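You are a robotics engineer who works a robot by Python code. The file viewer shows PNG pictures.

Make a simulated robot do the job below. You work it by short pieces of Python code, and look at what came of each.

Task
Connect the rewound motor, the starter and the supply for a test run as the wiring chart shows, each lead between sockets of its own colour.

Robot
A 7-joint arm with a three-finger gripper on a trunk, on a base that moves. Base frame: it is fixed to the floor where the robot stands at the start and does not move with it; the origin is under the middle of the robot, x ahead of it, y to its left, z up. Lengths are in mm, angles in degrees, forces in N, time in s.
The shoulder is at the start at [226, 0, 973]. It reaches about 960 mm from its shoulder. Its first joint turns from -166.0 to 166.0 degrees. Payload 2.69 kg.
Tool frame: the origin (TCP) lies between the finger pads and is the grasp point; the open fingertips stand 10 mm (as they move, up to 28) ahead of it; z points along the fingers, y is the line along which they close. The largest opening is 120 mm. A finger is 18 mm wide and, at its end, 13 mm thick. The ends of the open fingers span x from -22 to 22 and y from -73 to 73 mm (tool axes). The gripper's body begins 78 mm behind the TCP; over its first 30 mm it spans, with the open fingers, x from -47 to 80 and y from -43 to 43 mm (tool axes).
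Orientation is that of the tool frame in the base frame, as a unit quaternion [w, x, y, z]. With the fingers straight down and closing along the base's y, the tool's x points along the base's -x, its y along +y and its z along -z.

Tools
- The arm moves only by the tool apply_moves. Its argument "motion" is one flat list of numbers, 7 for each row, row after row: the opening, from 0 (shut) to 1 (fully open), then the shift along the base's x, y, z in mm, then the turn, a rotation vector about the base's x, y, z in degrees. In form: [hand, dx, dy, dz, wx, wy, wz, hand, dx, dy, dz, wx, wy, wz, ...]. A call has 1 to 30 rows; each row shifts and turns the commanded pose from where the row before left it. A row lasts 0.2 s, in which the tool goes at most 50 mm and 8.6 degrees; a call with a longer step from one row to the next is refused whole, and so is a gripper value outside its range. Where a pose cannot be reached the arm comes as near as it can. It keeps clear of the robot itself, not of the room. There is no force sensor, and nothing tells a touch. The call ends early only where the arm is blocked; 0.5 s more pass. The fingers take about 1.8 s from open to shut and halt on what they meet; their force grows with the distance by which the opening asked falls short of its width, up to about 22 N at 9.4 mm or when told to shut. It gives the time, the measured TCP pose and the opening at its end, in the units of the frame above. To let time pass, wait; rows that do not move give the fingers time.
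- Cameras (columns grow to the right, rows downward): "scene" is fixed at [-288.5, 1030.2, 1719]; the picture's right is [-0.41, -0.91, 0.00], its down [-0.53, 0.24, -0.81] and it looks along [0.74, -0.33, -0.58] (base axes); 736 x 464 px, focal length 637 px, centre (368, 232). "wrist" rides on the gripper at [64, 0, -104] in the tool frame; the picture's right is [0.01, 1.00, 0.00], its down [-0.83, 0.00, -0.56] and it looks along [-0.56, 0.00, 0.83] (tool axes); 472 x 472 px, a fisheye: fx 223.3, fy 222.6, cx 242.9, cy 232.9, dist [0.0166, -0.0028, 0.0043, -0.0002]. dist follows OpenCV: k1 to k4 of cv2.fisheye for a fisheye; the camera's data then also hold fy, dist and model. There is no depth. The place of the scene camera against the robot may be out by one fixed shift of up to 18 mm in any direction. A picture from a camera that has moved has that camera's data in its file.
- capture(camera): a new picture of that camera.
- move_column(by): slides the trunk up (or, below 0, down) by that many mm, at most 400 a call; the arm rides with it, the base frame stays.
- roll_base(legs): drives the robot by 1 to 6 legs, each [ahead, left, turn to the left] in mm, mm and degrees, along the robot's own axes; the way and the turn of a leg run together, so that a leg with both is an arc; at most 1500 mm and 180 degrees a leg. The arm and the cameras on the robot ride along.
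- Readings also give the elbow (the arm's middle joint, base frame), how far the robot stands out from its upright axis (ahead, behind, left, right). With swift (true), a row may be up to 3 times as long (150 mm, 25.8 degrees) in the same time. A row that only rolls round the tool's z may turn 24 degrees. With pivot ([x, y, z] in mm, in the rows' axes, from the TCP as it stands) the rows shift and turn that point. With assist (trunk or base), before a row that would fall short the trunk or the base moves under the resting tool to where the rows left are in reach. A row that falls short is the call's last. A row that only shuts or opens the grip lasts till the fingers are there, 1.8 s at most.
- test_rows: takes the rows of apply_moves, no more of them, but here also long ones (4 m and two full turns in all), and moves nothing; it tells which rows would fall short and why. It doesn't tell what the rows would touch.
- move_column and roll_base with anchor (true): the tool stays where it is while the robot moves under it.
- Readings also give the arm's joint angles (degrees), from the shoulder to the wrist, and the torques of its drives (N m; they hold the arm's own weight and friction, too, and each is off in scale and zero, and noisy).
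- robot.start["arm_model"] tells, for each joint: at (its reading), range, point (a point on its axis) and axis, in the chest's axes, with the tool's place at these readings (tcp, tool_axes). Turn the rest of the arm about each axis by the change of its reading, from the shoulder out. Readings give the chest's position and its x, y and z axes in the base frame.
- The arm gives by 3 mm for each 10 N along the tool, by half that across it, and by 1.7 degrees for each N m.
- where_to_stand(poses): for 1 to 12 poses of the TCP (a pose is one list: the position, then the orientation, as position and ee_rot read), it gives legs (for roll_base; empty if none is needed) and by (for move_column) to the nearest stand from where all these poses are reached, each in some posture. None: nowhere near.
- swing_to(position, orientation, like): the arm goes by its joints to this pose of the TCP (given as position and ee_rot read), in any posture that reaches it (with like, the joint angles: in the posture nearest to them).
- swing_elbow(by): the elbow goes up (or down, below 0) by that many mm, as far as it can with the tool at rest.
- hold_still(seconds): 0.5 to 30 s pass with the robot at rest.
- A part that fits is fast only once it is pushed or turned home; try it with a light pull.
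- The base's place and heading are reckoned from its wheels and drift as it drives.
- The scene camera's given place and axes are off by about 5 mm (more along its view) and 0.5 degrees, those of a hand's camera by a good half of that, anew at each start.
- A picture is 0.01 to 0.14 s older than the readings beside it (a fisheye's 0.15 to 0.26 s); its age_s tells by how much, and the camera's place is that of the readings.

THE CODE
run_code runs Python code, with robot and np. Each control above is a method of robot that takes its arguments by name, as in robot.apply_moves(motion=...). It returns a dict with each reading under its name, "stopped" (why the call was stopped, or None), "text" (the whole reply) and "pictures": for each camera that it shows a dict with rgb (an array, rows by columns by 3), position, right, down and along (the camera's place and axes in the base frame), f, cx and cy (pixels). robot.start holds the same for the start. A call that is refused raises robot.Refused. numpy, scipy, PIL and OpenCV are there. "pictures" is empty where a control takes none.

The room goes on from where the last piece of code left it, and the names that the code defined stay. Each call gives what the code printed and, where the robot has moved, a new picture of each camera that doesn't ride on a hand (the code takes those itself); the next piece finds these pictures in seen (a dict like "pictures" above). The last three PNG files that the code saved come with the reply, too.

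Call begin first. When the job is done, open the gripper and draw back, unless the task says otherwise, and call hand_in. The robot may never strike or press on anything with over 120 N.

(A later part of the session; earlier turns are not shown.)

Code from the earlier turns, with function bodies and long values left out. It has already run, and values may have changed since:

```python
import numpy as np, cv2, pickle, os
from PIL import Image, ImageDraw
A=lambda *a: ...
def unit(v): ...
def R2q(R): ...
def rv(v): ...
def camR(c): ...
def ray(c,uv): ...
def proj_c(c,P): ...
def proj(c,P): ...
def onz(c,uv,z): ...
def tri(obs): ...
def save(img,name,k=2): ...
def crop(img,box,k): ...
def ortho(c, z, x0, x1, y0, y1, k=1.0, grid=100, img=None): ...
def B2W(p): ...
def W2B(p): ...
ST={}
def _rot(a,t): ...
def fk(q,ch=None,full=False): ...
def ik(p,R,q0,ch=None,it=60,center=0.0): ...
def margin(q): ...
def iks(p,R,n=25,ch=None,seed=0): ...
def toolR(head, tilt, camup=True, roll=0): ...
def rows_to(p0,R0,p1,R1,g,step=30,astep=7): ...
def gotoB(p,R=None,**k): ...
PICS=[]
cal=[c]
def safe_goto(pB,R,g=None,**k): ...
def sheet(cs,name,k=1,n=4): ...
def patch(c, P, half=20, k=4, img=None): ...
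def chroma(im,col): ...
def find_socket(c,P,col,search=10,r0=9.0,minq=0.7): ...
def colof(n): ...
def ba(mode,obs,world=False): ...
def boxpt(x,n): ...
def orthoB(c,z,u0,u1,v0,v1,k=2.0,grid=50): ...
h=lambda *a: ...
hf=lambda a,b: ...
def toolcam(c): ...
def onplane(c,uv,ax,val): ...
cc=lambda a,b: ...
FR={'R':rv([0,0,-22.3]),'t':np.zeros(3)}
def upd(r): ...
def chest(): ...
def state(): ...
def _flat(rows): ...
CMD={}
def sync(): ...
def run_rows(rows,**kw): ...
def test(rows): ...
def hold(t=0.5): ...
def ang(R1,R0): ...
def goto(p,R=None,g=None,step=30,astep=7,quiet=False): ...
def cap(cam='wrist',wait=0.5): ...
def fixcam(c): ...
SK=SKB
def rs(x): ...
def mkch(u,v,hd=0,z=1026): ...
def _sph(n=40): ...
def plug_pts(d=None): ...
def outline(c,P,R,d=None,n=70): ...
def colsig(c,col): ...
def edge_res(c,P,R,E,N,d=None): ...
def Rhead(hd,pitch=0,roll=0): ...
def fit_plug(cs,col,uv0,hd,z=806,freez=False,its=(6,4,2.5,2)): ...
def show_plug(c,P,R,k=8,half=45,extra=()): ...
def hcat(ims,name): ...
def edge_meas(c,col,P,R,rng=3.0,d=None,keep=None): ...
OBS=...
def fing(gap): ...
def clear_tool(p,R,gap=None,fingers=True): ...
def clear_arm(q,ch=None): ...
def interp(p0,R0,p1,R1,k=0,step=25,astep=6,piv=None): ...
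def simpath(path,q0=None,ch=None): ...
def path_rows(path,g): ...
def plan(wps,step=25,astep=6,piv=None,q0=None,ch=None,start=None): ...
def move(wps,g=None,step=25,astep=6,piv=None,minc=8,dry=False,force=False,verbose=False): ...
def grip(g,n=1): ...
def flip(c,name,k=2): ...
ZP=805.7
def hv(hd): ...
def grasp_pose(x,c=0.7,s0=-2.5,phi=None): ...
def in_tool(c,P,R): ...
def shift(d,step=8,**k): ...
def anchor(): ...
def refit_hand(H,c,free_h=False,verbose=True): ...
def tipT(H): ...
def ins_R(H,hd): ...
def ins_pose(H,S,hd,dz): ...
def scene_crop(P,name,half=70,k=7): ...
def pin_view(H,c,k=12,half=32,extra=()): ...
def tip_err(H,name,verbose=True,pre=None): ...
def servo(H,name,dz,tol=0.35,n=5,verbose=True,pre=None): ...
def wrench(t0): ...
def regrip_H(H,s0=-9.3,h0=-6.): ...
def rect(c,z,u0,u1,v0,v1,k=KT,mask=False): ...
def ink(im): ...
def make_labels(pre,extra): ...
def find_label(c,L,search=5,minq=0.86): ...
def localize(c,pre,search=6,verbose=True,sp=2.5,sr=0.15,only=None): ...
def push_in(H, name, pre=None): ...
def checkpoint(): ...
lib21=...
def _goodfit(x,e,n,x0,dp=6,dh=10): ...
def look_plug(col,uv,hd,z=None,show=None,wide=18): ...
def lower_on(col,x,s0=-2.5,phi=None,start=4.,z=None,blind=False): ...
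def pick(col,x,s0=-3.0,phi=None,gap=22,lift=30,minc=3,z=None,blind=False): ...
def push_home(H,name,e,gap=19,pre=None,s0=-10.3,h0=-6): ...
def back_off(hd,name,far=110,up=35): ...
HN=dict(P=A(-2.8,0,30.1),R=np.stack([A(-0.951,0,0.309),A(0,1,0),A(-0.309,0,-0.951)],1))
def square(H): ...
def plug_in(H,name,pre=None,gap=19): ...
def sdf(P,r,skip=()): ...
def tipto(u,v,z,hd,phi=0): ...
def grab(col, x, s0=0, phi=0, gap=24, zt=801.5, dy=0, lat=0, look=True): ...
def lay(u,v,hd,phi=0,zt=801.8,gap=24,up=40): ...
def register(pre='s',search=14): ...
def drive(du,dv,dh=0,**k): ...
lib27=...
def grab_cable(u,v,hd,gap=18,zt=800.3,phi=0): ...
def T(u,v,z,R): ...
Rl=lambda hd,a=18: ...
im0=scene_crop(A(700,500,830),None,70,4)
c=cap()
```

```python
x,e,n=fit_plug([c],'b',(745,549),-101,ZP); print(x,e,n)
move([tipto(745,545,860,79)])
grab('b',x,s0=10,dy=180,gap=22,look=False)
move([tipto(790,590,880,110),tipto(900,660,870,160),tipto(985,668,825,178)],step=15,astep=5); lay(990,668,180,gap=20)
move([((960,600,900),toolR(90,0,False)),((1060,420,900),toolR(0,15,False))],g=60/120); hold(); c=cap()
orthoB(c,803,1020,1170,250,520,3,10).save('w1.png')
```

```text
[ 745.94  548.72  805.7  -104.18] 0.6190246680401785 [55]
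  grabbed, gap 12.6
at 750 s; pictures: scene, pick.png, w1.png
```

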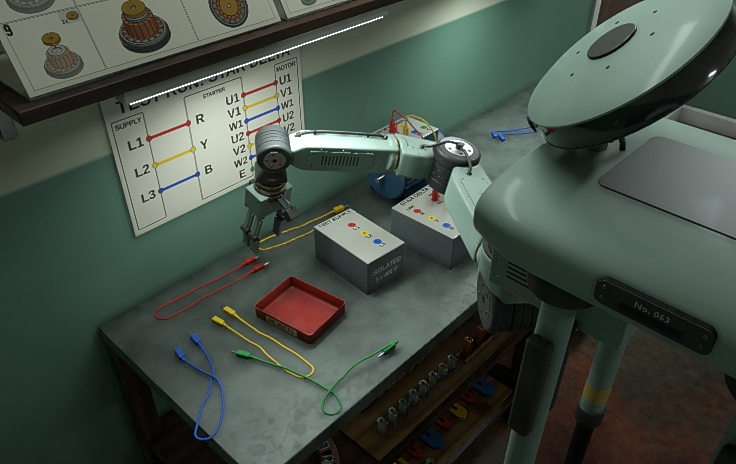

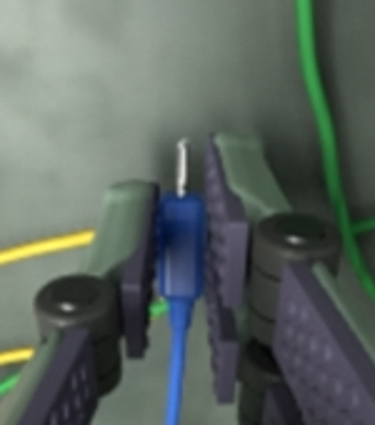

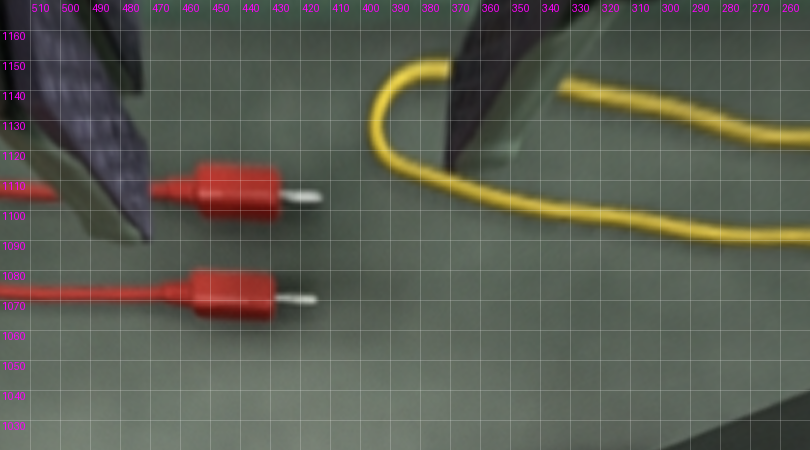

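```python
grip(16/120); R=rv([0,-2,0])@toolR(73,0,False)
move([T(1090,370,870,R),T(1104,355,825,R)],minc=3); hold()
p,_=T(1104.5,355,807,R); goto(CMD['p']+p-ST['p'],R,step=6,quiet=True); hold(); t0=ST['tau'].copy(); shift((0,0,T(0,0,800.5,R)[0][2]-ST['p'][2]),step=3); hold(); print(wrench(t0))
grip(0); hold(); CMD['p']=ST['p'].copy(); print(ST['gap'])
Rt=lambda a,hd=73: rv([0,-a,0])@toolR(hd,0,False)
move([T(1100,345,860,Rt(8)),T(1098,290,970,Rt(35)),T(1095,210,1060,Rt(55)),T(1085,220,1140,Rt(68))],step=12,astep=4); hold(1.5); print(ST['gap']); state()
```

```text
[0.03 0.07 0.67]
1.3
1.3
t 768.6 p [1059.57  220.02 1150.7 ] z [ 0.93 -0.   -0.38] x [-0.11 -0.96 -0.27] gap 1.3 q [ 75.7  94.2 -57.9 116.3  62.4 -66.  -27.6] elbow [ 597.36   16.68 1070.9 ] base [257.27 355.07   0.04] chest 1023.5
at 769 s; pictures: scene
```

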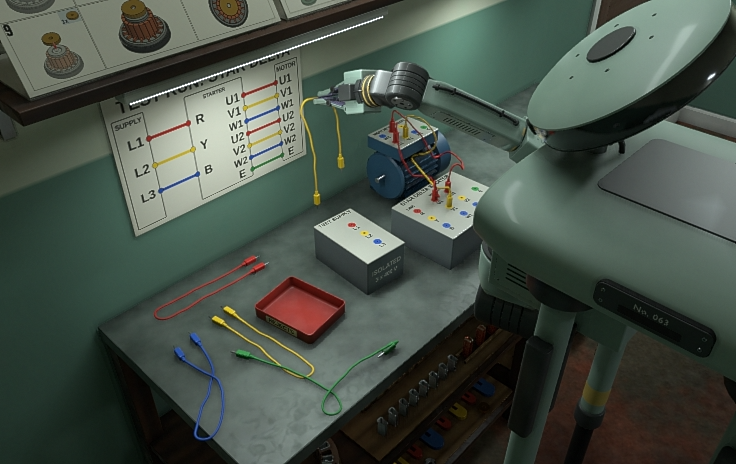

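```python
sc=cap('scene',0)
for uv in [(317,208),(341,171)]: print([onz(sc,A(uv),z).round() for z in (850,880,910,940)])
cc2=[k for k in PICS if k.get('model') and k['tR'][2,2]>-0.4 and abs(k['tR'][1,2]-0.94)<0.03]
hcat([orthoB(k,0,-900,700,-700,1100,0.33,200) for k in (cal[4],cc2[0],cal[8])],'w1.png')
```

```text
[array([1102.,  230.,  850.]), array([1067.,  259.,  880.]), array([1033.,  288.,  910.]), array([998., 317., 940.])]
[array([1186.,   67.,  850.]), array([1149.,  102.,  880.]), array([1111.,  137.,  910.]), array([1074.,  172.,  940.])]
at 769 s; pictures: w1.png
```

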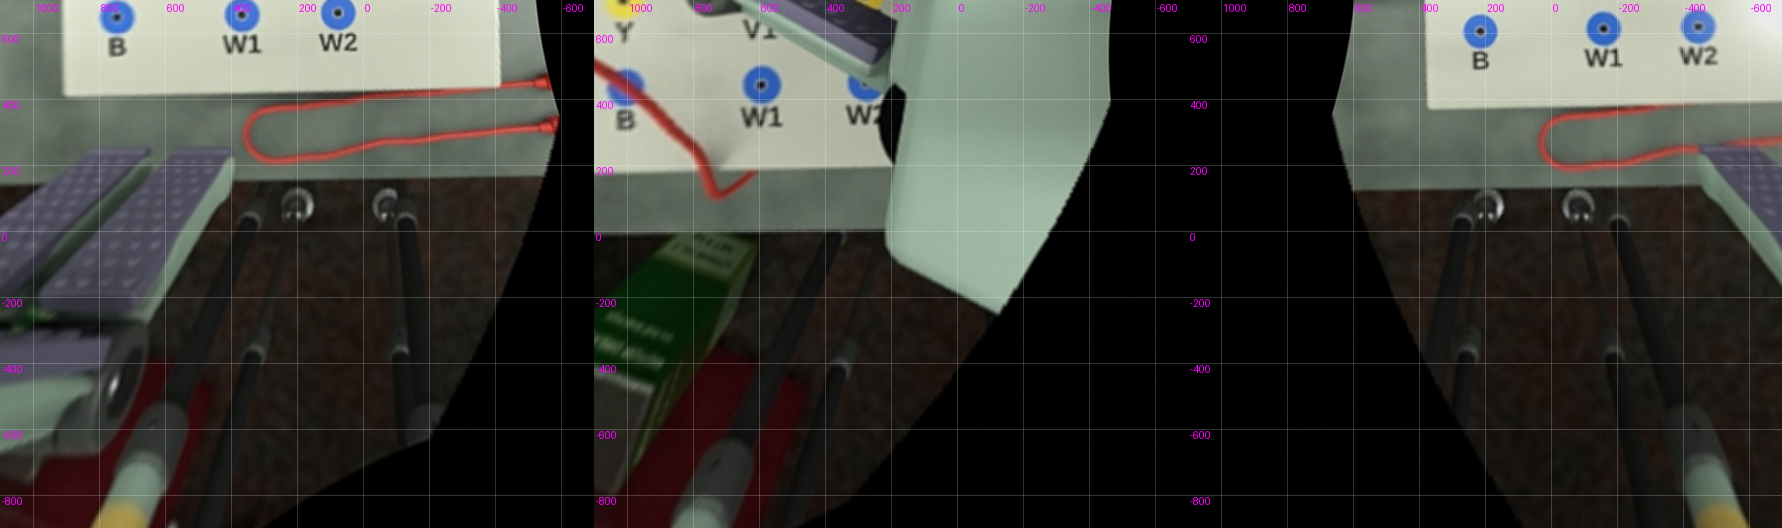

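```python
move([T(1060,375,1150,Rt(68))],step=10); hold(1)
drive(-90,-165,anchor=True); state()
move([T(900,385,1145,Rt(62))],step=10)
drive(-90,0); state()
move([T(735,330,1140,Rt(55,80)),T(735,170,1130,Rt(50,60))],step=10,astep=3); hold(2); state()
```

```text
t 779.0 p [1033.99  370.1  1158.4 ] z [ 0.93 -0.01 -0.38] x [-0.12 -0.96 -0.27] gap 1.3 q [ 31.1 111.2 -73.5 100.3  49.3 -80.5   0.7] elbow [ 691.26   43.15 1161.3 ] base [160.01 187.48  -0.36] chest 1023.0
t 785.6 p [ 784.42  384.44 1158.7 ] z [ 0.88 -0.   -0.47] x [-0.14 -0.96 -0.26] gap 1.3 q [  32.1  111.9  -60.3  120.3   60.7 -102.2    9.7] elbow [ 592.76   37.79 1171.6 ] base [ 72.59 187.49  -0.66] chest 1023.8
t 794.6 p [ 715.64  172.21 1146.9 ] z [ 0.77 -0.   -0.64] x [-0.32 -0.87 -0.38] gap 1.3 q [ 70.1 102.2 -40.8 131.3  86.6 -96.3   2.6] elbow [ 437.51 -132.92 1126.4 ] base [ 72.59 187.49  -0.66] chest 1024.4
at 795 s; pictures: scene
```

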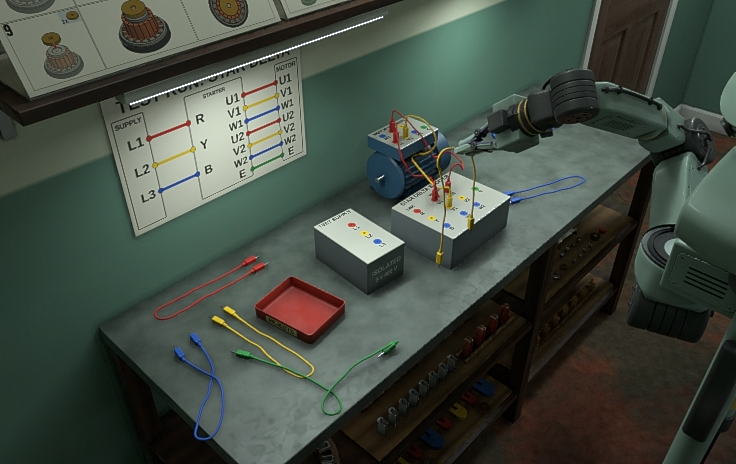

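```python
move([T(735,165,1085,Rt(45,35)),T(738,200,1040,Rt(35,30)),T(742,265,970,Rt(22,30)),T(748,330,880,Rt(10,35)),T(755,355,812,Rt(3,45))],step=10,astep=3,minc=2); hold()
grip(16/120); shift((0,0,45))
move([((800,270,960),toolR(0,0,False))],g=1.0); hold(); c=cap()
orthoB(c,804,635,850,80,470,2.6,50).save('w1.png')
move([((810,110,1050),toolR(0,0,False))]); cl=register(search=20); state()
```

```text
loc sW2 sB sR sY sw2 sw1 sb sv1 su2 su1 sr sy t0 t1 t2 t3 d [ 1.46  3.72  0.28  0.02 -0.07  0.3 ] sd [0.35 0.39 0.36] chi 0.35
t 813.7 p [ 813.54  117.84 1046.6 ] z [-0.  0. -1.] x [-1.   -0.01  0.  ] gap 119.7 q [  53.4  108.7  -71.    85.1  108.2 -109.5   37.3] elbow [ 527.12  -63.88 1147.9 ] base [ 73.67 187.28  -0.36] chest 1025.2
at 814 s; pictures: scene, w1.png
```

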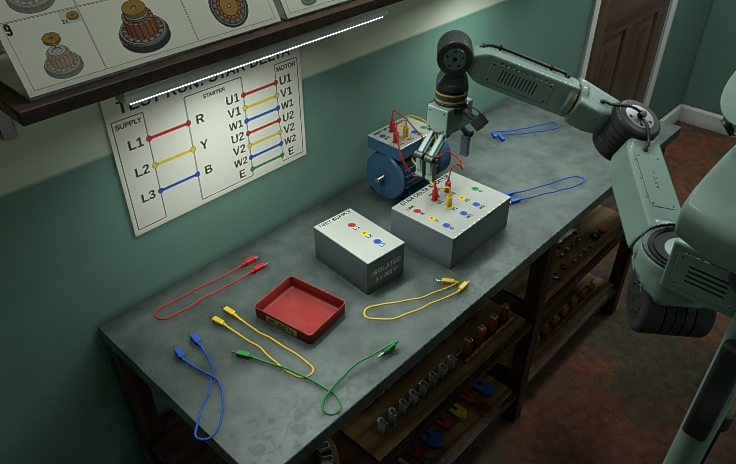

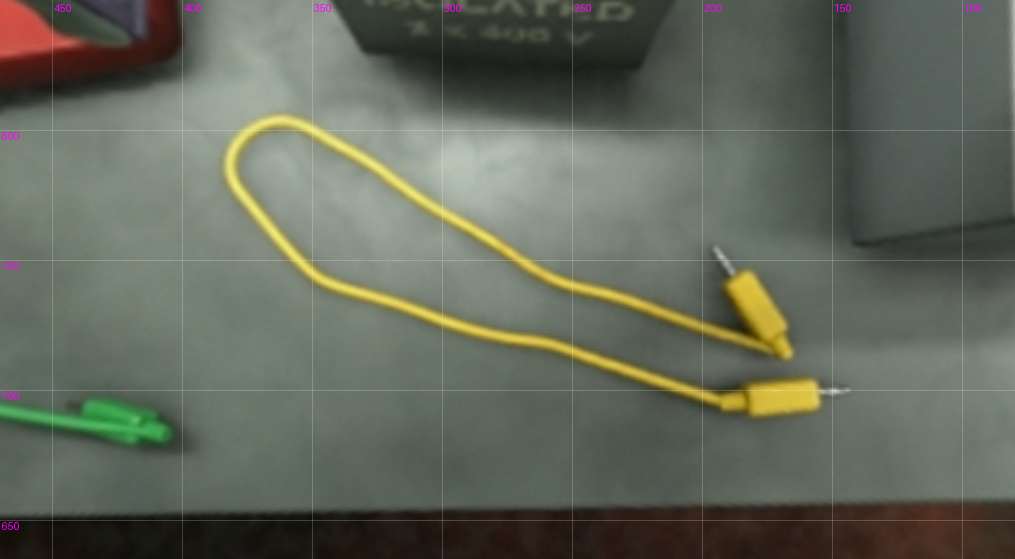

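```python
grip(15/120); move([((760,200,980),toolR(-60,0,False)),tipto(736,229,850,-106)])
grab_cable(735.5,229,-106,gap=15)
move([tipto(755,250,804,-115),tipto(782,285,803,-120)],step=10,minc=1); grip(18/120); shift((0,0,40))
x=A(698.5,172,ZP,-86); move([grasp_pose(x,60)],g=22/120); x,e,c=look_plug('y',x[:2],x[3]); os.remove('pick.png'); flip(c,'w1.png',1.4)
p,R=grasp_pose(x,0)
for hd in (-10,0,10,20,30,40,50):
    pi,Ri=ins_pose(HN,SK['sV2'],hd,35); path,info=plan([(p+A(0,0,150),R),(pi+A(-60,0,20),Ri),(pi,Ri),(pi-A(0,0,45),Ri)]); print(hd,info[1],info[3]['q'],info[3]['err'],info[3]['arm'])
```

```text
cable grasp F -0.0 gap 1.9
Traceback (most recent call last):
  File "code84", line 3, in <module>
    grab_cable(735.5,229,-106,gap=15)
    ~~~~~~~~~~^^^^^^^^^^^^^^^^^^^^^^^
RuntimeError: no cable
at 825 s; pictures: scene
```

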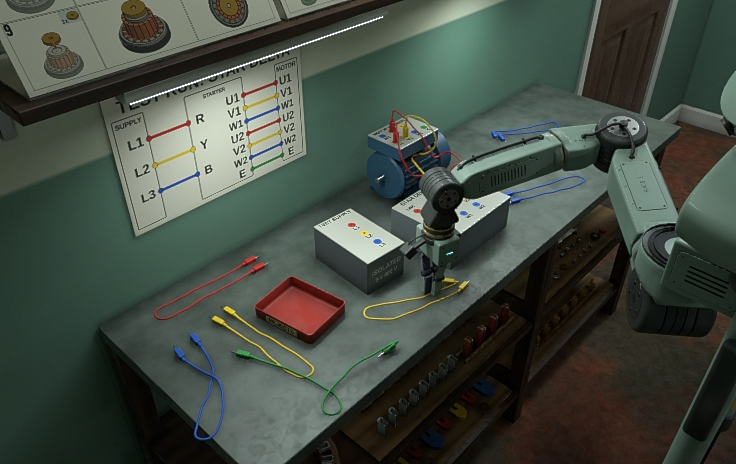

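```python
lib27=lib27.replace("2.5<ST['gap']","0.8<ST['gap']"); exec(lib27); open('lib.py','a').write(lib27)
move([tipto(755,250,804,-115),tipto(782,285,803,-120)],step=10,minc=0); grip(18/120); shift((0,0,40))
x=A(698.5,172,ZP,-86); move([grasp_pose(x,60)],g=22/120); x,e,c=look_plug('y',x[:2],x[3]); os.remove('pick.png'); flip(c,'w1.png',1.4)
p,R=grasp_pose(x,0)
for hd in (-10,0,10,20,30,40,50):
    pi,Ri=ins_pose(HN,SK['sV2'],hd,35); path,info=plan([(p+A(0,0,150),R),(pi+A(-60,0,20),Ri),(pi,Ri),(pi-A(0,0,45),Ri)]); print(hd,info[1]['k'],info[1]['err'],info[1]['margin'],info[3]['q'],info[3]['err'],info[3]['arm'])
```

```text
plan {'err': np.float64(18.8), 'margin': 0, 'arm': (140, 'supply'), 'tool': (2, 'bench'), 'q': array([ 47.84, 109.91, -97.31, 111.89, 106.22, -76.23, 172.  ]), 'k': 0}
  plan {'err': np.float64(18.5), 'margin': 0, 'arm': (131, 'supply'), 'tool': (3, 'supply'), 'q': array([  36.07,  123.46, -112.34,  105.09,  120.24,  -63.28,  172.  ]), 'k': 0}
  test: would fall short: row 7 (row 7: joint 2, 7 at its end (1 is at the shoulder); short by 8.0 mm and 1.0 degrees; another posture of the arm reaches the last pose; with assist the robot looks for a place from which the rows are in reach)
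Traceback (most recent call last):
  File "code85", line 3, in <module>
    move([tipto(755,250,804,-115),tipto(782,285,803,-120)],step=10,minc=0); grip(18/120); shift((0,0,40))
    ~~~~^^^^^^^^^^^^^^^^^^^^^^^^^^^^^^^^^^^^^^^^^^^^^^^^^^^^^^^^^^^^^^^^^^
RuntimeError: move not made
at 825 s; pictures: scene
```

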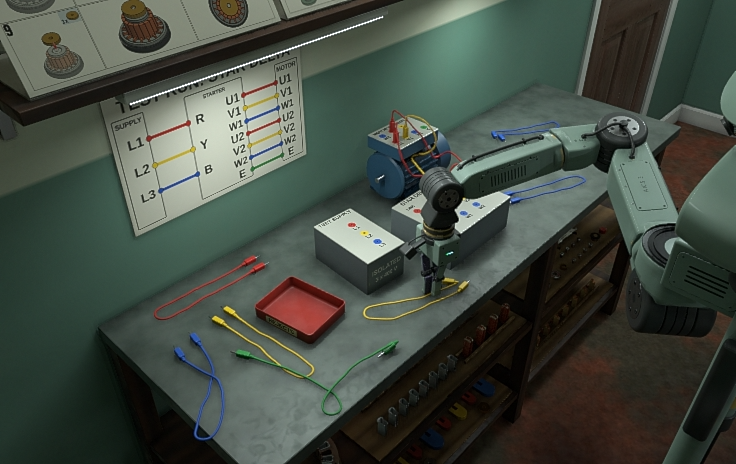

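```python
move([tipto(758,250,805,-98),tipto(770,290,803.5,-92)],step=10,minc=0); grip(18/120); shift((0,0,40))
x=A(698.5,172,ZP,-86); move([grasp_pose(x,60)],g=22/120); x,e,c=look_plug('y',x[:2],x[3]); os.remove('pick.png'); flip(c,'w1.png',1.4)
p,R=grasp_pose(x,0)
for hd in (-10,0,10,20,30,40,50):
    pi,Ri=ins_pose(HN,SK['sV2'],hd,35); path,info=plan([(p+A(0,0,150),R),(pi+A(-60,0,20),Ri),(pi,Ri),(pi-A(0,0,45),Ri)]); print(hd,info[1]['k'],info[1]['err'],info[1]['margin'],info[3]['q'],info[3]['err'],info[3]['arm'])
```

```text
plug [ 709.33  198.12  805.7  -105.37] 0.83 [55]
Traceback (most recent call last):
  File "code86", line 3, in <module>
    x=A(698.5,172,ZP,-86); move([grasp_pose(x,60)],g=22/120); x,e,c=look_plug('y',x[:2],x[3]); os.remove('pick.png'); flip(c,'w1.png',1.4)
                                                                    ~~~~~~~~~^^^^^^^^^^^^^^^^
RuntimeError: poor plug fit
at 832 s; pictures: scene, pick.png
```

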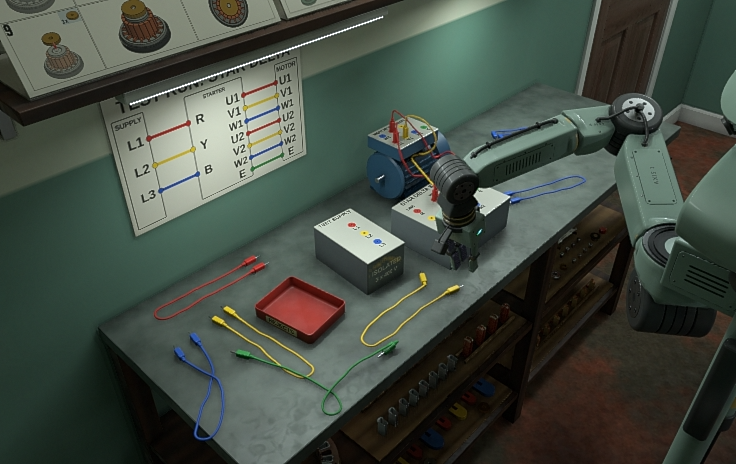

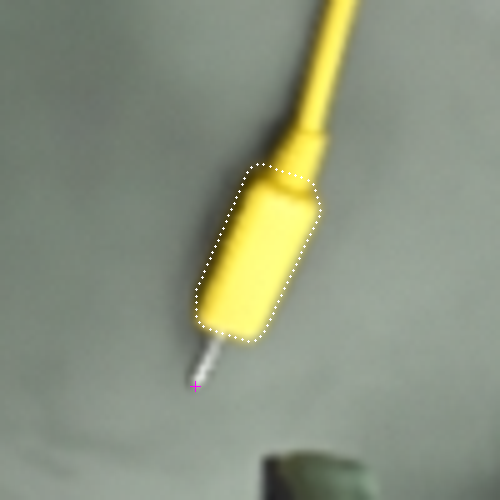

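```python
lib21=lib21.replace("e<0.8 and n>=32","e<1.15 and n>=32").replace("if e>0.8 or n[0]<32","if e>1.15 or n[0]<32"); exec(lib21); open('lib.py','a').write(lib21)
def other(q):
    q=q.copy(); q[4]+=-180 if q[4]>0 else 180; q[5]*=-1; q[6]+=-180 if q[6]>0 else 180; return q
x=A(709.3,198.1,ZP,-105.4); p,R=grasp_pose(x,0); state()
for fam,q0 in (('now',ST['q']),('other',other(ST['q']))):
  for hd in (-10,5,20,35):
    pi,Ri=ins_pose(HN,SK['sV2'],hd,35); path,info=plan([(p,R),(p+A(0,0,150),R),(pi+A(-60,0,20),Ri),(pi,Ri),(pi-A(0,0,45),Ri)],q0=q0)
    print(fam,hd,'pick',info[0]['q'].round(),info[0]['err'],'k',info[2]['k'],info[2]['err'],info[2]['margin'],info[4]['q'].round(),info[4]['err'],info[4]['arm'])
```

```text
t 832.0 p [696.99 183.53 892.4 ] z [ 0.02 -0.31 -0.95] x [-0.06  0.95 -0.31] gap 22.1 q [ 54.3 112.7 -87.4 122.8 102.8 -96.1 153.7] elbow [ 524.5   -63.18 1165.7 ] base [ 73.67 187.28  -0.36] chest 1026.3
now -10 pick [ 46. 109. -97. 116. 102. -93. 172.] 4.1 k -1 0.0 0 [  95.   83.  -94.  137.   16.  -55. -106.] 0.0 (143, 'starter')
now 5 pick [ 46. 109. -97. 116. 102. -93. 172.] 4.1 k -1 0.0 5 [ 101.   86.  -95.  131.   30.  -30. -122.] 0.0 (145, 'starter')
now 20 pick [ 46. 109. -97. 116. 102. -93. 172.] 4.1 k -1 62.3 0 [ 71.  28. -34. 122.  64. -78. 157.] 0.0 (102, 'bench')
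now 35 pick [ 46. 109. -97. 116. 102. -93. 172.] 4.1 k 0 0.0 1 [ 96.  62. -74. 109. 106. -50. 142.] 0.0 (120, 'starter')
other -10 pick [ 46. 106. -95. 116. -80.  96.  -7.] 0.0 k 0 0.0 1 [  95.   62.  -85.  137. -160.   62.   50.] 0.0 (143, 'starter')
other 5 pick [ 46. 106. -95. 116. -80.  96.  -7.] 0.0 k 0 0.0 5 [  99.   54.  -79.  131. -134.   51.   19.] 0.0 (144, 'bench')
other 20 pick [ 46. 106. -95. 116. -80.  96.  -7.] 0.0 k 0 0.0 9 [  99.   56.  -75.  122. -103.   47.  -11.] 0.0 (133, 'starter')
other 35 pick [ 46. 106. -95. 116. -80.  96.  -7.] 0.0 k 0 0.0 9 [ 94.  56. -69. 109. -79.  56. -36.] 0.0 (120, 'starter')
at 832 s; pictures: none, as the robot has not moved
```

```python
lib28=r'''
def swing(p,R,like):
    pr=FR['R'].T@(A(p)-FR['t']); r=upd(robot.swing_to(position=[float(v) for v in pr],orientation=R2q(FR['R'].T@R),like=[float(v) for v in like])); hold(); sync(); return r
def other(q):
    q=q.copy(); q[4]+=-180 if q[4]>0 else 180; q[5]*=-1; q[6]+=-180 if q[6]>0 else 180; return q
'''
open('lib.py','a').write(lib28); exec(lib28)
qA=A(70,110,-65,120,90,-25,100); pA,RA=fk(qA); print(pA,RA[:,2],clear_tool(pA,RA),clear_arm(qA))
move([(CMD['p']+A(0,0,130),None),(pA,RA)],verbose=True); state()
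qB=other(ST['q']); print(qB,min(clear_tool(*fk(ST['q']+(qB-ST['q'])*t)) for t in np.linspace(0,1,20)))
swing(ST['p'],ST['R'],qB); state()
```

```text
[ 824.36  327.09 1195.22] [ 0.7   0.69 -0.2 ] (121.57626544390189, 'lamp') (217.09807756050566, 'shelf')
  plan {'err': np.float64(0.0), 'margin': 5, 'arm': (186, 'shelf'), 'tool': (37, 'starter'), 'q': array([  56.06,  119.43,  -72.83,  113.14,  113.79, -107.7 ,  146.6 ]), 'k': 0}
  plan {'err': np.float64(0.0), 'margin': 6, 'arm': (161, 'bench'), 'tool': (122, 'lamp'), 'q': array([ 51.51,  82.13, -47.15, 120.  ,  75.13, -58.05,  93.58]), 'k': 0}
  test: every row is in reach
t 837.7 p [ 824.09  327.3  1194.3 ] z [ 0.7   0.69 -0.21] x [-0.71  0.62 -0.34] gap 22.1 q [ 55.4  85.5 -51.4 121.1  76.4 -52.5  96. ] elbow [ 525.28  -94.54 1025.9 ] base [ 73.67 187.28  -0.36] chest 1034.1
[  55.4   85.5  -51.4  121.1 -103.6   52.5  -84. ] (44.48315036114823, 'shelf')
Traceback (most recent call last):
  File "code88", line 12, in <module>
    swing(ST['p'],ST['R'],qB); state()
    ~~~~~^^^^^^^^^^^^^^^^^^^^
Refused: it found no way there; nothing moved
at 838 s; pictures: scene
```

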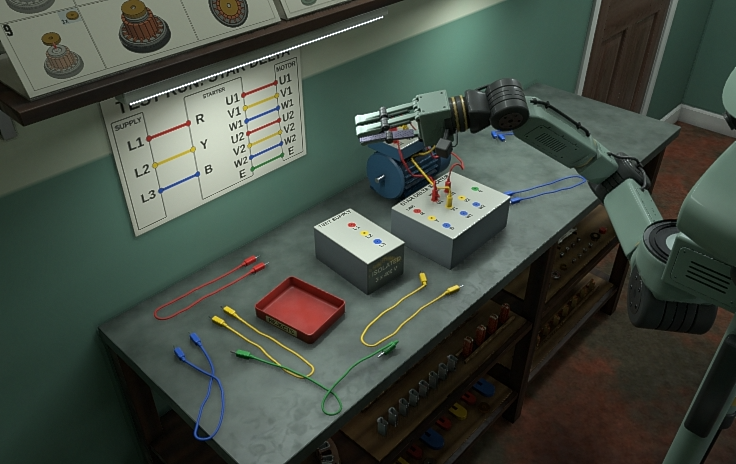

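```python
for it in range(3):
    q=ST['q'].copy()
    if it==0:
        w=A(590,150,1110); pA,RA=w+235*unit(A(0.4,0.9,0.12)),None
        z=unit(A(0.4,0.9,0.12)); z0=ST['R'][:,2]; ax=np.cross(z0,z); RA=rv(unit(ax)*np.degrees(np.arccos(z0@z)))@ST['R']
    else:
        if abs(q[5])<18: break
        q[5]=-12*np.sign(-q[5]); pA,RA=fk(q)
    move([(pA,RA)],minc=40); state()
qB=other(ST['q']); print(qB,min(clear_tool(*fk(ST['q']+(qB-ST['q'])*t)) for t in np.linspace(0,1,20)))
swing(ST['p'],ST['R'],qB); state()
```

```text
t 839.4 p [ 683.38  361.86 1138.7 ] z [0.41 0.9  0.12] x [-0.84  0.43 -0.32] gap 22.1 q [ 63.6  58.3 -57.8 142.3  84.8 -37.2  77.1] elbow [468.72 -82.62 859.9 ] base [ 73.67 187.28  -0.36] chest 1032.6
t 840.9 p [ 659.37  334.66 1236.7 ] z [0.32 0.79 0.53] x [-0.81  0.51 -0.28] gap 22.1 q [ 57.5  51.  -50.9 142.5  84.2 -21.1  75.2] elbow [480.25 -44.28 823.3 ] base [ 73.67 187.28  -0.36] chest 1033.7
t 841.7 p [ 647.25  314.5  1266.9 ] z [0.27 0.71 0.65] x [-0.8   0.54 -0.25] gap 22.1 q [ 54.8  48.7 -47.6 142.9  82.1 -15.8  76.9] elbow [488.54 -30.56 813.6 ] base [ 73.67 187.28  -0.36] chest 1033.7
[  54.8   48.7  -47.6  142.9  -97.9   15.8 -103.1] (221.54000782494052, 'shelf')
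Traceback (most recent call last):
  File "code89", line 12, in <module>
    swing(ST['p'],ST['R'],qB); state()
    ~~~~~^^^^^^^^^^^^^^^^^^^^
Refused: it found no way there; nothing moved
at 842 s; pictures: scene
```

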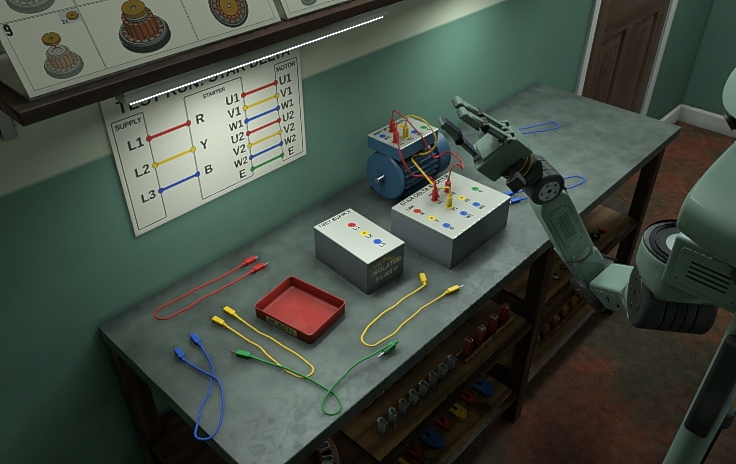

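```python
q0=ST['q'].copy(); done=False
for qB in [A(56,55,-52,138,-90,35,20),A(58,65,-56,135,-90,50,-20),A(60,80,-60,130,-85,70,-20),A(58,65,-56,135,-90,50,100),A(55,50,-48,140,-60,25,77),A(55,50,-48,140,-20,20,77)]:
    pB,RB_=fk(qB); cl_=min(min(clear_tool(*fk(q0+(qB-q0)*t)),clear_arm(q0+(qB-q0)*t)) for t in np.linspace(0,1,20)); print(qB,pB,cl_)
    if cl_[0]<70: continue
    try: swing(pB,RB_,qB); done=True; break
    except robot.Refused as ex: print('  refused',ex)
state()
```

```text
[ 56.  55. -52. 138. -90.  35.  20.] [ 690.44  367.   1179.8 ] (93.61637171371754, 'bench')
  refused it found no way there; nothing moved
[ 58.  65. -56. 135. -90.  50. -20.] [ 713.73  377.43 1102.16] (93.9655160788364, 'bench')
  refused it found no way there; nothing moved
[ 60.  80. -60. 130. -85.  70. -20.] [ 727.7   332.48 1018.97] (93.51790285842512, 'bench')
t 846.5 p [ 727.56  333.22 1020.1 ] z [ 0.36  0.67 -0.65] x [-0.14  0.73  0.67] gap 22.1 q [ 60.4  81.8 -60.1 129.5 -83.5  69.1 -20. ] elbow [ 505.95 -108.75  995.4 ] base [ 73.67 187.28  -0.36] chest 1028.7
at 847 s; pictures: scene
```

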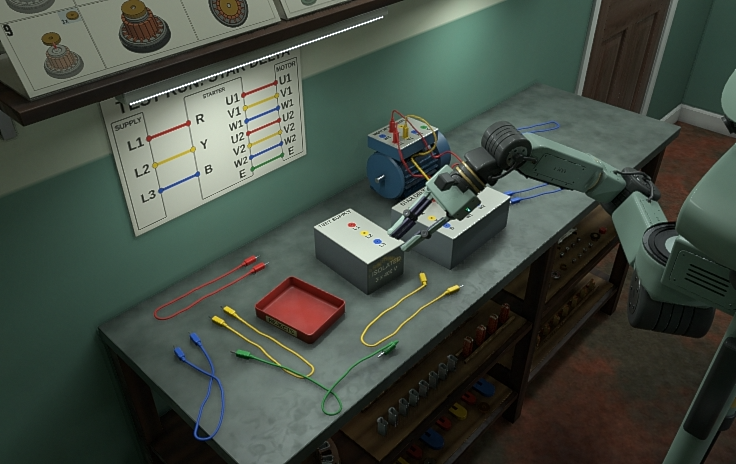

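```python
move([grasp_pose(x,90)]); x,e,c=look_plug('y',x[:2],x[3],wide=8)
H=square(pick('y',x)); pi,Ri=ins_pose(H,SK['sV2'],15,25)
move([(CMD['p']+A(0,-20,110),None),(pi-hv(15)*90+A(0,0,15),Ri),(pi-hv(15)*45,Ri)],step=20,astep=5)
e,cl=tip_err(H,'sV2'); hcat([crop(cl['rgb'][::-1,::-1].copy(),(60,100,420,400),1.8),scene_crop(A(860,20,920),None,70,5)],'w1.png'); state()
```

```text
plug [ 708.47  198.26  805.7  -105.39] 0.36 [55]
  plug [ 709.31  196.97  805.7  -105.21] 0.33 [55]
  touch [(0.04, 4.4)] clear 0.2 tip z 799.6 plug in tool [-3.19  0.27 30.2 ] yaw -0.1
refit ds,dy,dyaw [ 1.22  0.07 -0.18] rms 0.86 55 P [-4.35  0.07 30.57] axis [-0.95 -0.    0.3 ]
  loc sW1 sv1 t6 d [-1.04  0.13 -0.79 -0.02  0.01  0.12] sd [0.45 0.55 0.7 ] chi 0.26
  tip-socket [-45.29 -11.12  22.87] tau [-0.34 14.41  7.23  5.08  0.12 -1.44 -0.04]
t 869.0 p [772.16 -16.43 952.8 ] z [ 0.92  0.24 -0.3 ] x [0.29 0.08 0.95] gap 11.8 q [ 106.2   55.7  -73.2  130.7 -107.5   50.7   -1.5] elbow [ 248.56 -112.99  835.9 ] base [ 73.67 187.28  -0.36] chest 1029.8
at 869 s; pictures: scene, pick.png, w1.png
```

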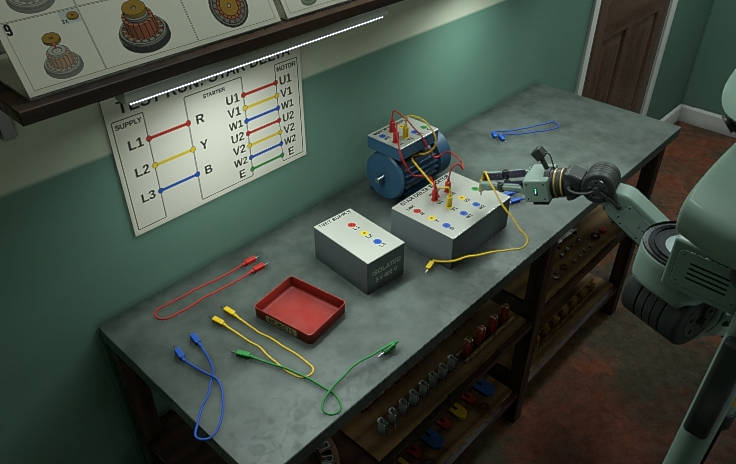

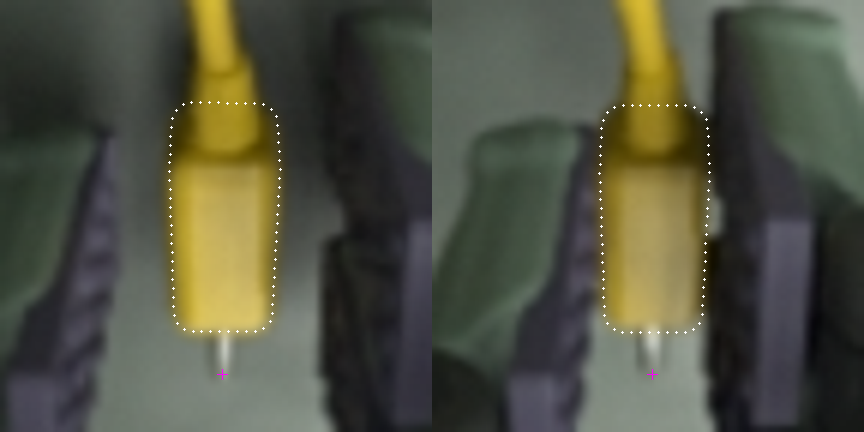

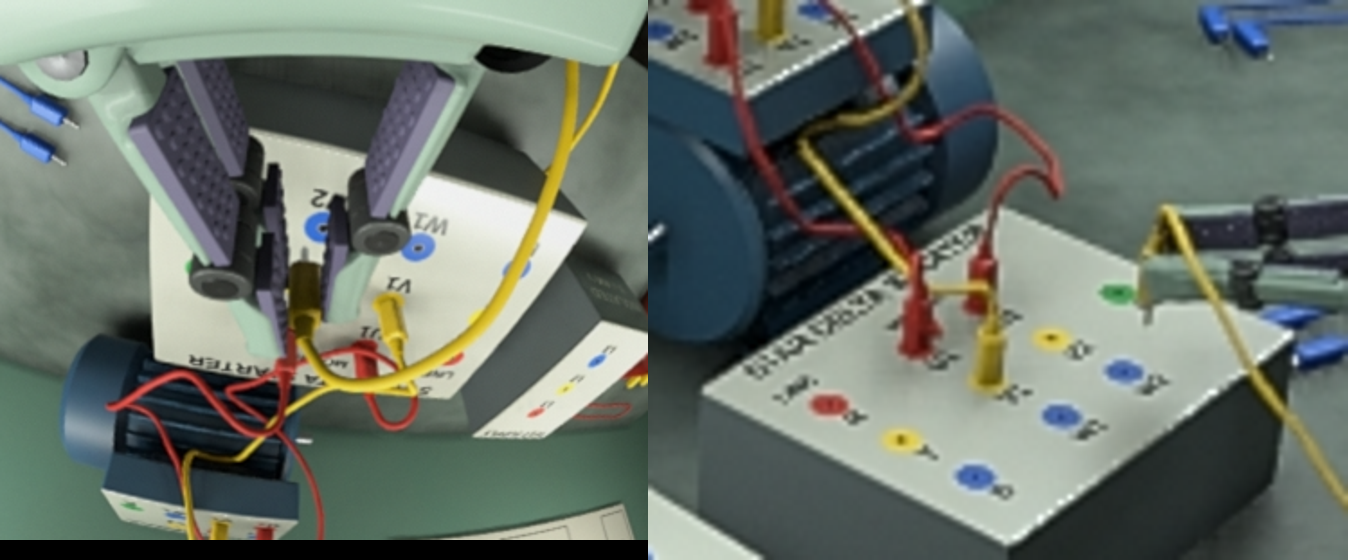

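```python
move([(pi,Ri)],step=12); plug_in(H,'sV2'); back_off(15,'sV2',55,45)
hcat([Image.open('home.png').copy(),scene_crop(A(780,50,880),None,90,2.5)],'home.png')
```

```text
over sV2 [-0.8   0.36  4.11] marks 10 sd [0.13 0.1  0.28]
  in: room 11.4 last [-16.56   0.02  -0.14 -11.25  10.5    8.  ] entry [-2.56  0.06 -0.06 -3.    0.37 11.  ]
  home: gap 11.9 from -11.3 travel,F [[-0.0, 4.2], [-0.4, 7.3], [-1.7, 7.3], [-2.1, 10.1], [-2.1, 13.1], [-2.2, 16.8]] => depth 13.5 finger over panel 3.6 pull -7.8 moved -0.07
at 912 s; pictures: scene, home.png
```

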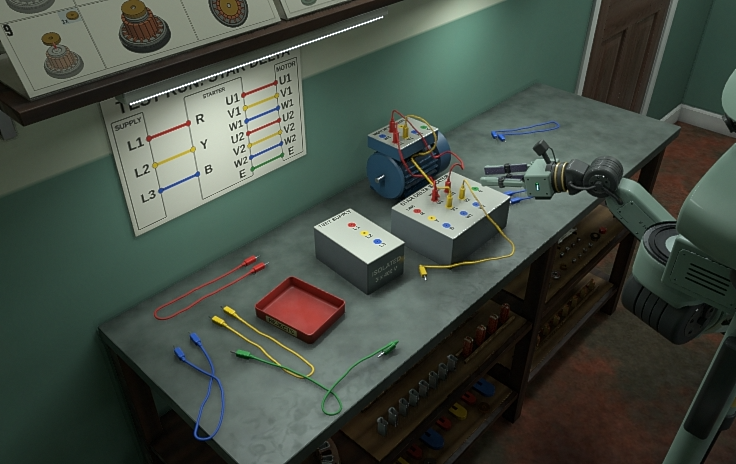

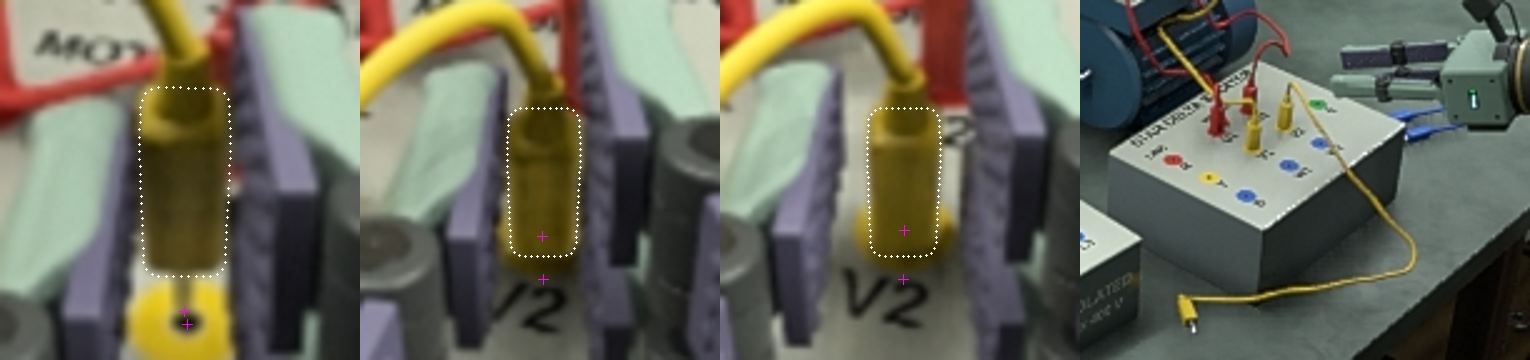

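```python
move([(CMD['p']+A(0,0,70),None),((760,130,1030),toolR(30,30)),((745,250,930),toolR(-180,0,False))],g=60/120); state()
c=cap(); orthoB(c,805,660,860,100,340,3.5,10).save('w1.png')
```

```text
t 916.5 p [744.6  248.62 929.1 ] z [ 0.   -0.01 -1.  ] x [ 1. -0.  0.] gap 59.4 q [ 50.3 109.5 -82.8 110.7 -69.7  89.9  61.6] elbow [ 546.07  -51.77 1155.1 ] base [ 73.67 187.28  -0.36] chest 1030.1
at 917 s; pictures: scene, w1.png
```

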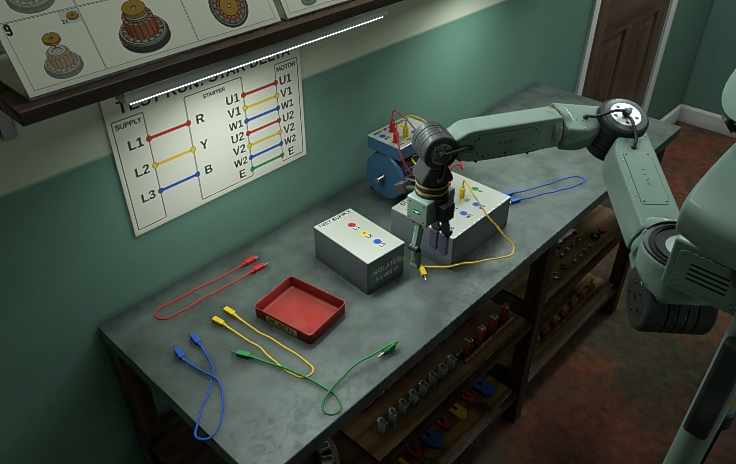

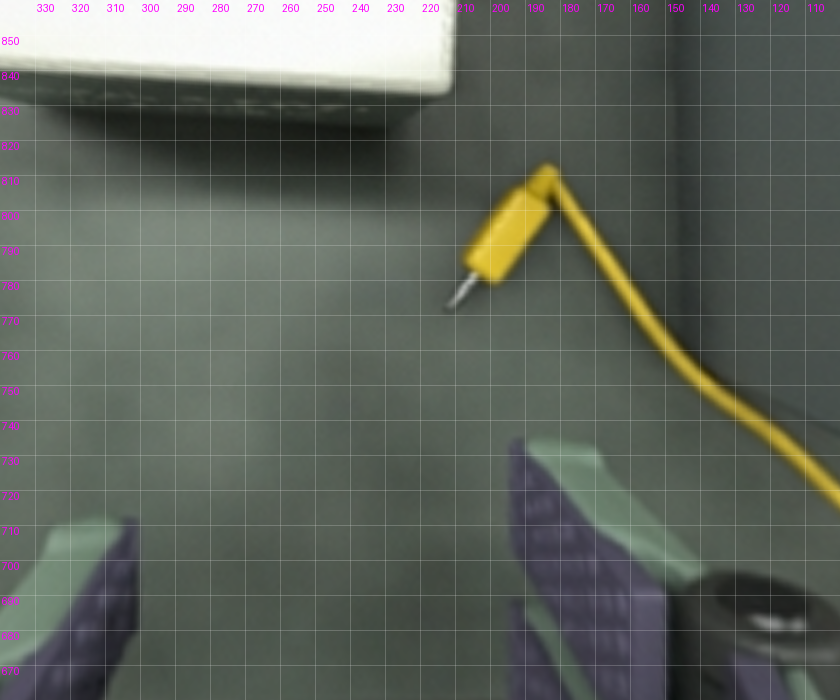

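```python
x,e,n=fit_plug([c],'y',(793,195),145,ZP); print(x,e,n); grip(20/120)
move([tipto(770,205,900,-100),tipto(785,200,880,x[3]-180)],verbose=True)
grab('y',x,s0=9,dy=-180,gap=20,look=False); os.remove('pick.png')
move([tipto(765,190,900,-35),tipto(725,100,985,-10)],step=15,astep=5); state()
```

```text
[793.38 195.56 805.7  143.44] 0.3692682323467197 [53]
  plan {'err': np.float64(0.0), 'margin': 17, 'arm': (169, 'lamp'), 'tool': (29, 'supply'), 'q': array([ 53.08, 104.  , -80.47, 106.44, -73.83,  94.9 , -24.8 ]), 'k': 0}
  plan {'err': np.float64(0.0), 'margin': 20, 'arm': (169, 'lamp'), 'tool': (11, 'supply'), 'q': array([ 52.19, 102.59, -82.96, 104.41, -76.04,  93.53, -90.04]), 'k': 0}
  test: every row is in reach
  plan {'err': np.float64(0.0), 'margin': 20, 'arm': (147, 'starter'), 'tool': (2, 'supply'), 'q': array([ 52.04,  97.99, -87.38, 106.16, -81.6 ,  90.26, -89.15]), 'k': 0}
  test: every row is in reach
Traceback (most recent call last):
  File "code94", line 4, in <module>
    grab('y',x,s0=9,dy=-180,gap=20,look=False); os.remove('pick.png')
    ~~~~^^^^^^^^^^^^^^^^^^^^^^^^^^^^^^^^^^^^^^
RuntimeError: move not made
at 924 s; pictures: scene
```

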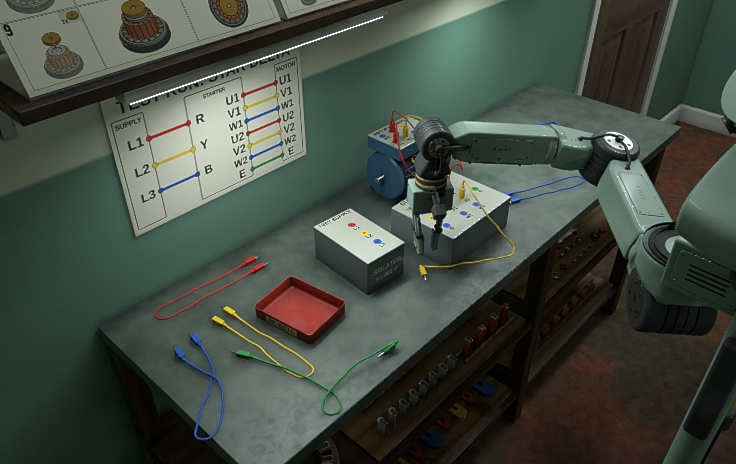

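```python
OBS['supply']=((822,223,800),(890,333,892)); OBS['supply2']=((890,215,800),(1004,329,892))
print(clear_tool(*tipto(786,201,801.5,x[3]-180,7),gap=20))
grab('y',x,s0=9,dy=-180,gap=20,phi=7,zt=801,look=False); os.remove('pick.png')
move([tipto(765,190,900,-35,7),tipto(725,100,985,-10,7)],step=15,astep=5); state()
```

```text
(3.6673922079467047, 'bench')
  grabbed, gap 12.0
t 933.6 p [ 721.16  102.58 1014.4 ] z [ 0.11 -0.02 -0.99] x [-0.98  0.18 -0.11] gap 12.0 q [  71.7  106.4  -66.1  112.7  -70.6  100.7 -123.4] elbow [ 438.43 -124.98 1144.3 ] base [ 73.67 187.28  -0.36] chest 1029.0
at 934 s; pictures: scene
```

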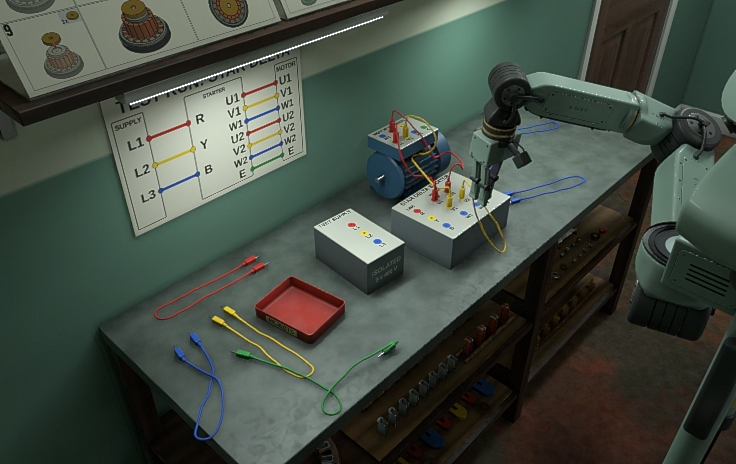

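```python
move([tipto(720,60,1040,-10,7),tipto(720,60,1040,-130,0),tipto(720,60,1040,-250,0)],step=15,astep=5); im0=scene_crop(A(780,20,950),None,70,4)
drive(0,-260); drive(165,0); state()
move([tipto(915,-270,900,108),tipto(928,-320,830,105)],step=15,astep=5); im1=scene_crop(A(880,-150,880),None,70,4)
lay(930,-328,105,gap=22)
move([((950,-300,930),toolR(-170,0,False)),((925,-310,900),toolR(-75,10,False))]); c=cap()
hcat([im0,im1,orthoB(c,805,820,1020,-400,-150,2.2,50)],'w1.png'); state()
```

```text
t 951.4 p [ 886.59 -210.53 1067.5 ] z [-0. -0. -1.] x [ 0.33 -0.94  0.  ] gap 11.7 q [ 74.6 116.6 -69.1 100.4 -59.4 103.7 104.5] elbow [ 580.57 -377.89 1200.2 ] base [240.97 -77.35  -0.76] chest 1029.3
  plan {'err': np.float64(0.0), 'margin': 9, 'arm': (9, 'shelf'), 'tool': (-1, 'shelf'), 'q': array([ 76.1 , 105.29, -82.2 , 103.01, -73.32,  93.9 , 100.02]), 'k': 0}
  plan {'err': np.float64(0.0), 'margin': 20, 'arm': (145, 'shelf'), 'tool': (31, 'bench'), 'q': array([ 76.95, 100.13, -89.35,  98.76, -79.9 ,  89.09,  96.28]), 'k': 0}
  test: every row is in reach
Traceback (most recent call last):
  File "code96", line 4, in <module>
    move([tipto(915,-270,900,108),tipto(928,-320,830,105)],step=15,astep=5); im1=scene_crop(A(880,-150,880),None,70,4)
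    ~~~~^^^^^^^^^^^^^^^^^^^^^^^^^^^^^^^^^^^^^^^^^^^^^^^^^^^^^^^^^^^^^^^^^^^
RuntimeError: move not made
at 951 s; pictures: scene
```

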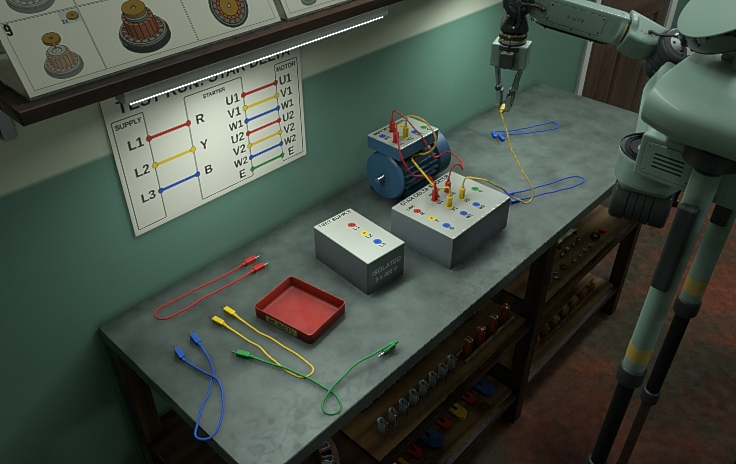

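```python
lib29=r'''
_drive0=drive
def drive(du,dv,dh=0,**k):
    if not k.get('anchor') and dh==0:
        cp,cR=chest()
        for t in np.linspace(0,1,9):
            d=A(du,dv,0)*t; a=min(clear_tool(ST['p']+d,ST['R']),clear_arm(ST['q'],(cp+d,cR)))
            if a[0]<25: raise RuntimeError('drive would come near %s'%(a,))
    b=ST['base'][:2]+A(du,dv)
    if b[0]>300 or np.hypot(*(b-A(-20,600)))<335: raise RuntimeError('no room for the base')
    return _drive0(du,dv,dh,**k)
'''
open('lib.py','a').write(lib29); exec(lib29)
t0=ST['tau'].copy(); shift((-15,-10,-50),step=12); hold(); print(t0,ST['tau'])
move([tipto(915,-270,900,108),tipto(928,-320,830,105)],step=15,astep=5); im1=scene_crop(A(880,-150,880),None,70,4)
lay(930,-328,105,gap=22)
move([((950,-300,930),toolR(-170,0,False)),((925,-310,900),toolR(-75,10,False))]); c=cap()
hcat([im1,orthoB(c,805,820,1020,-400,-150,2.2,50)],'w1.png'); state()
```

```text
[-0.33 17.41  7.62 -6.26  0.06 -0.02 -0.02] [-0.12 17.18  7.82 -5.96  0.05 -0.01 -0.01]
t 969.8 p [ 923.75 -312.28  900.6 ] z [ 0.04 -0.17 -0.99] x [-0.25  0.95 -0.17] gap 22.5 q [ 76.1  98.1 -81.4 104.8 -89.6  98.7 -76.9] elbow [ 586.56 -419.79 1087.7 ] base [240.97 -77.35  -0.76] chest 1030.5
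at 970 s; pictures: scene, w1.png
```

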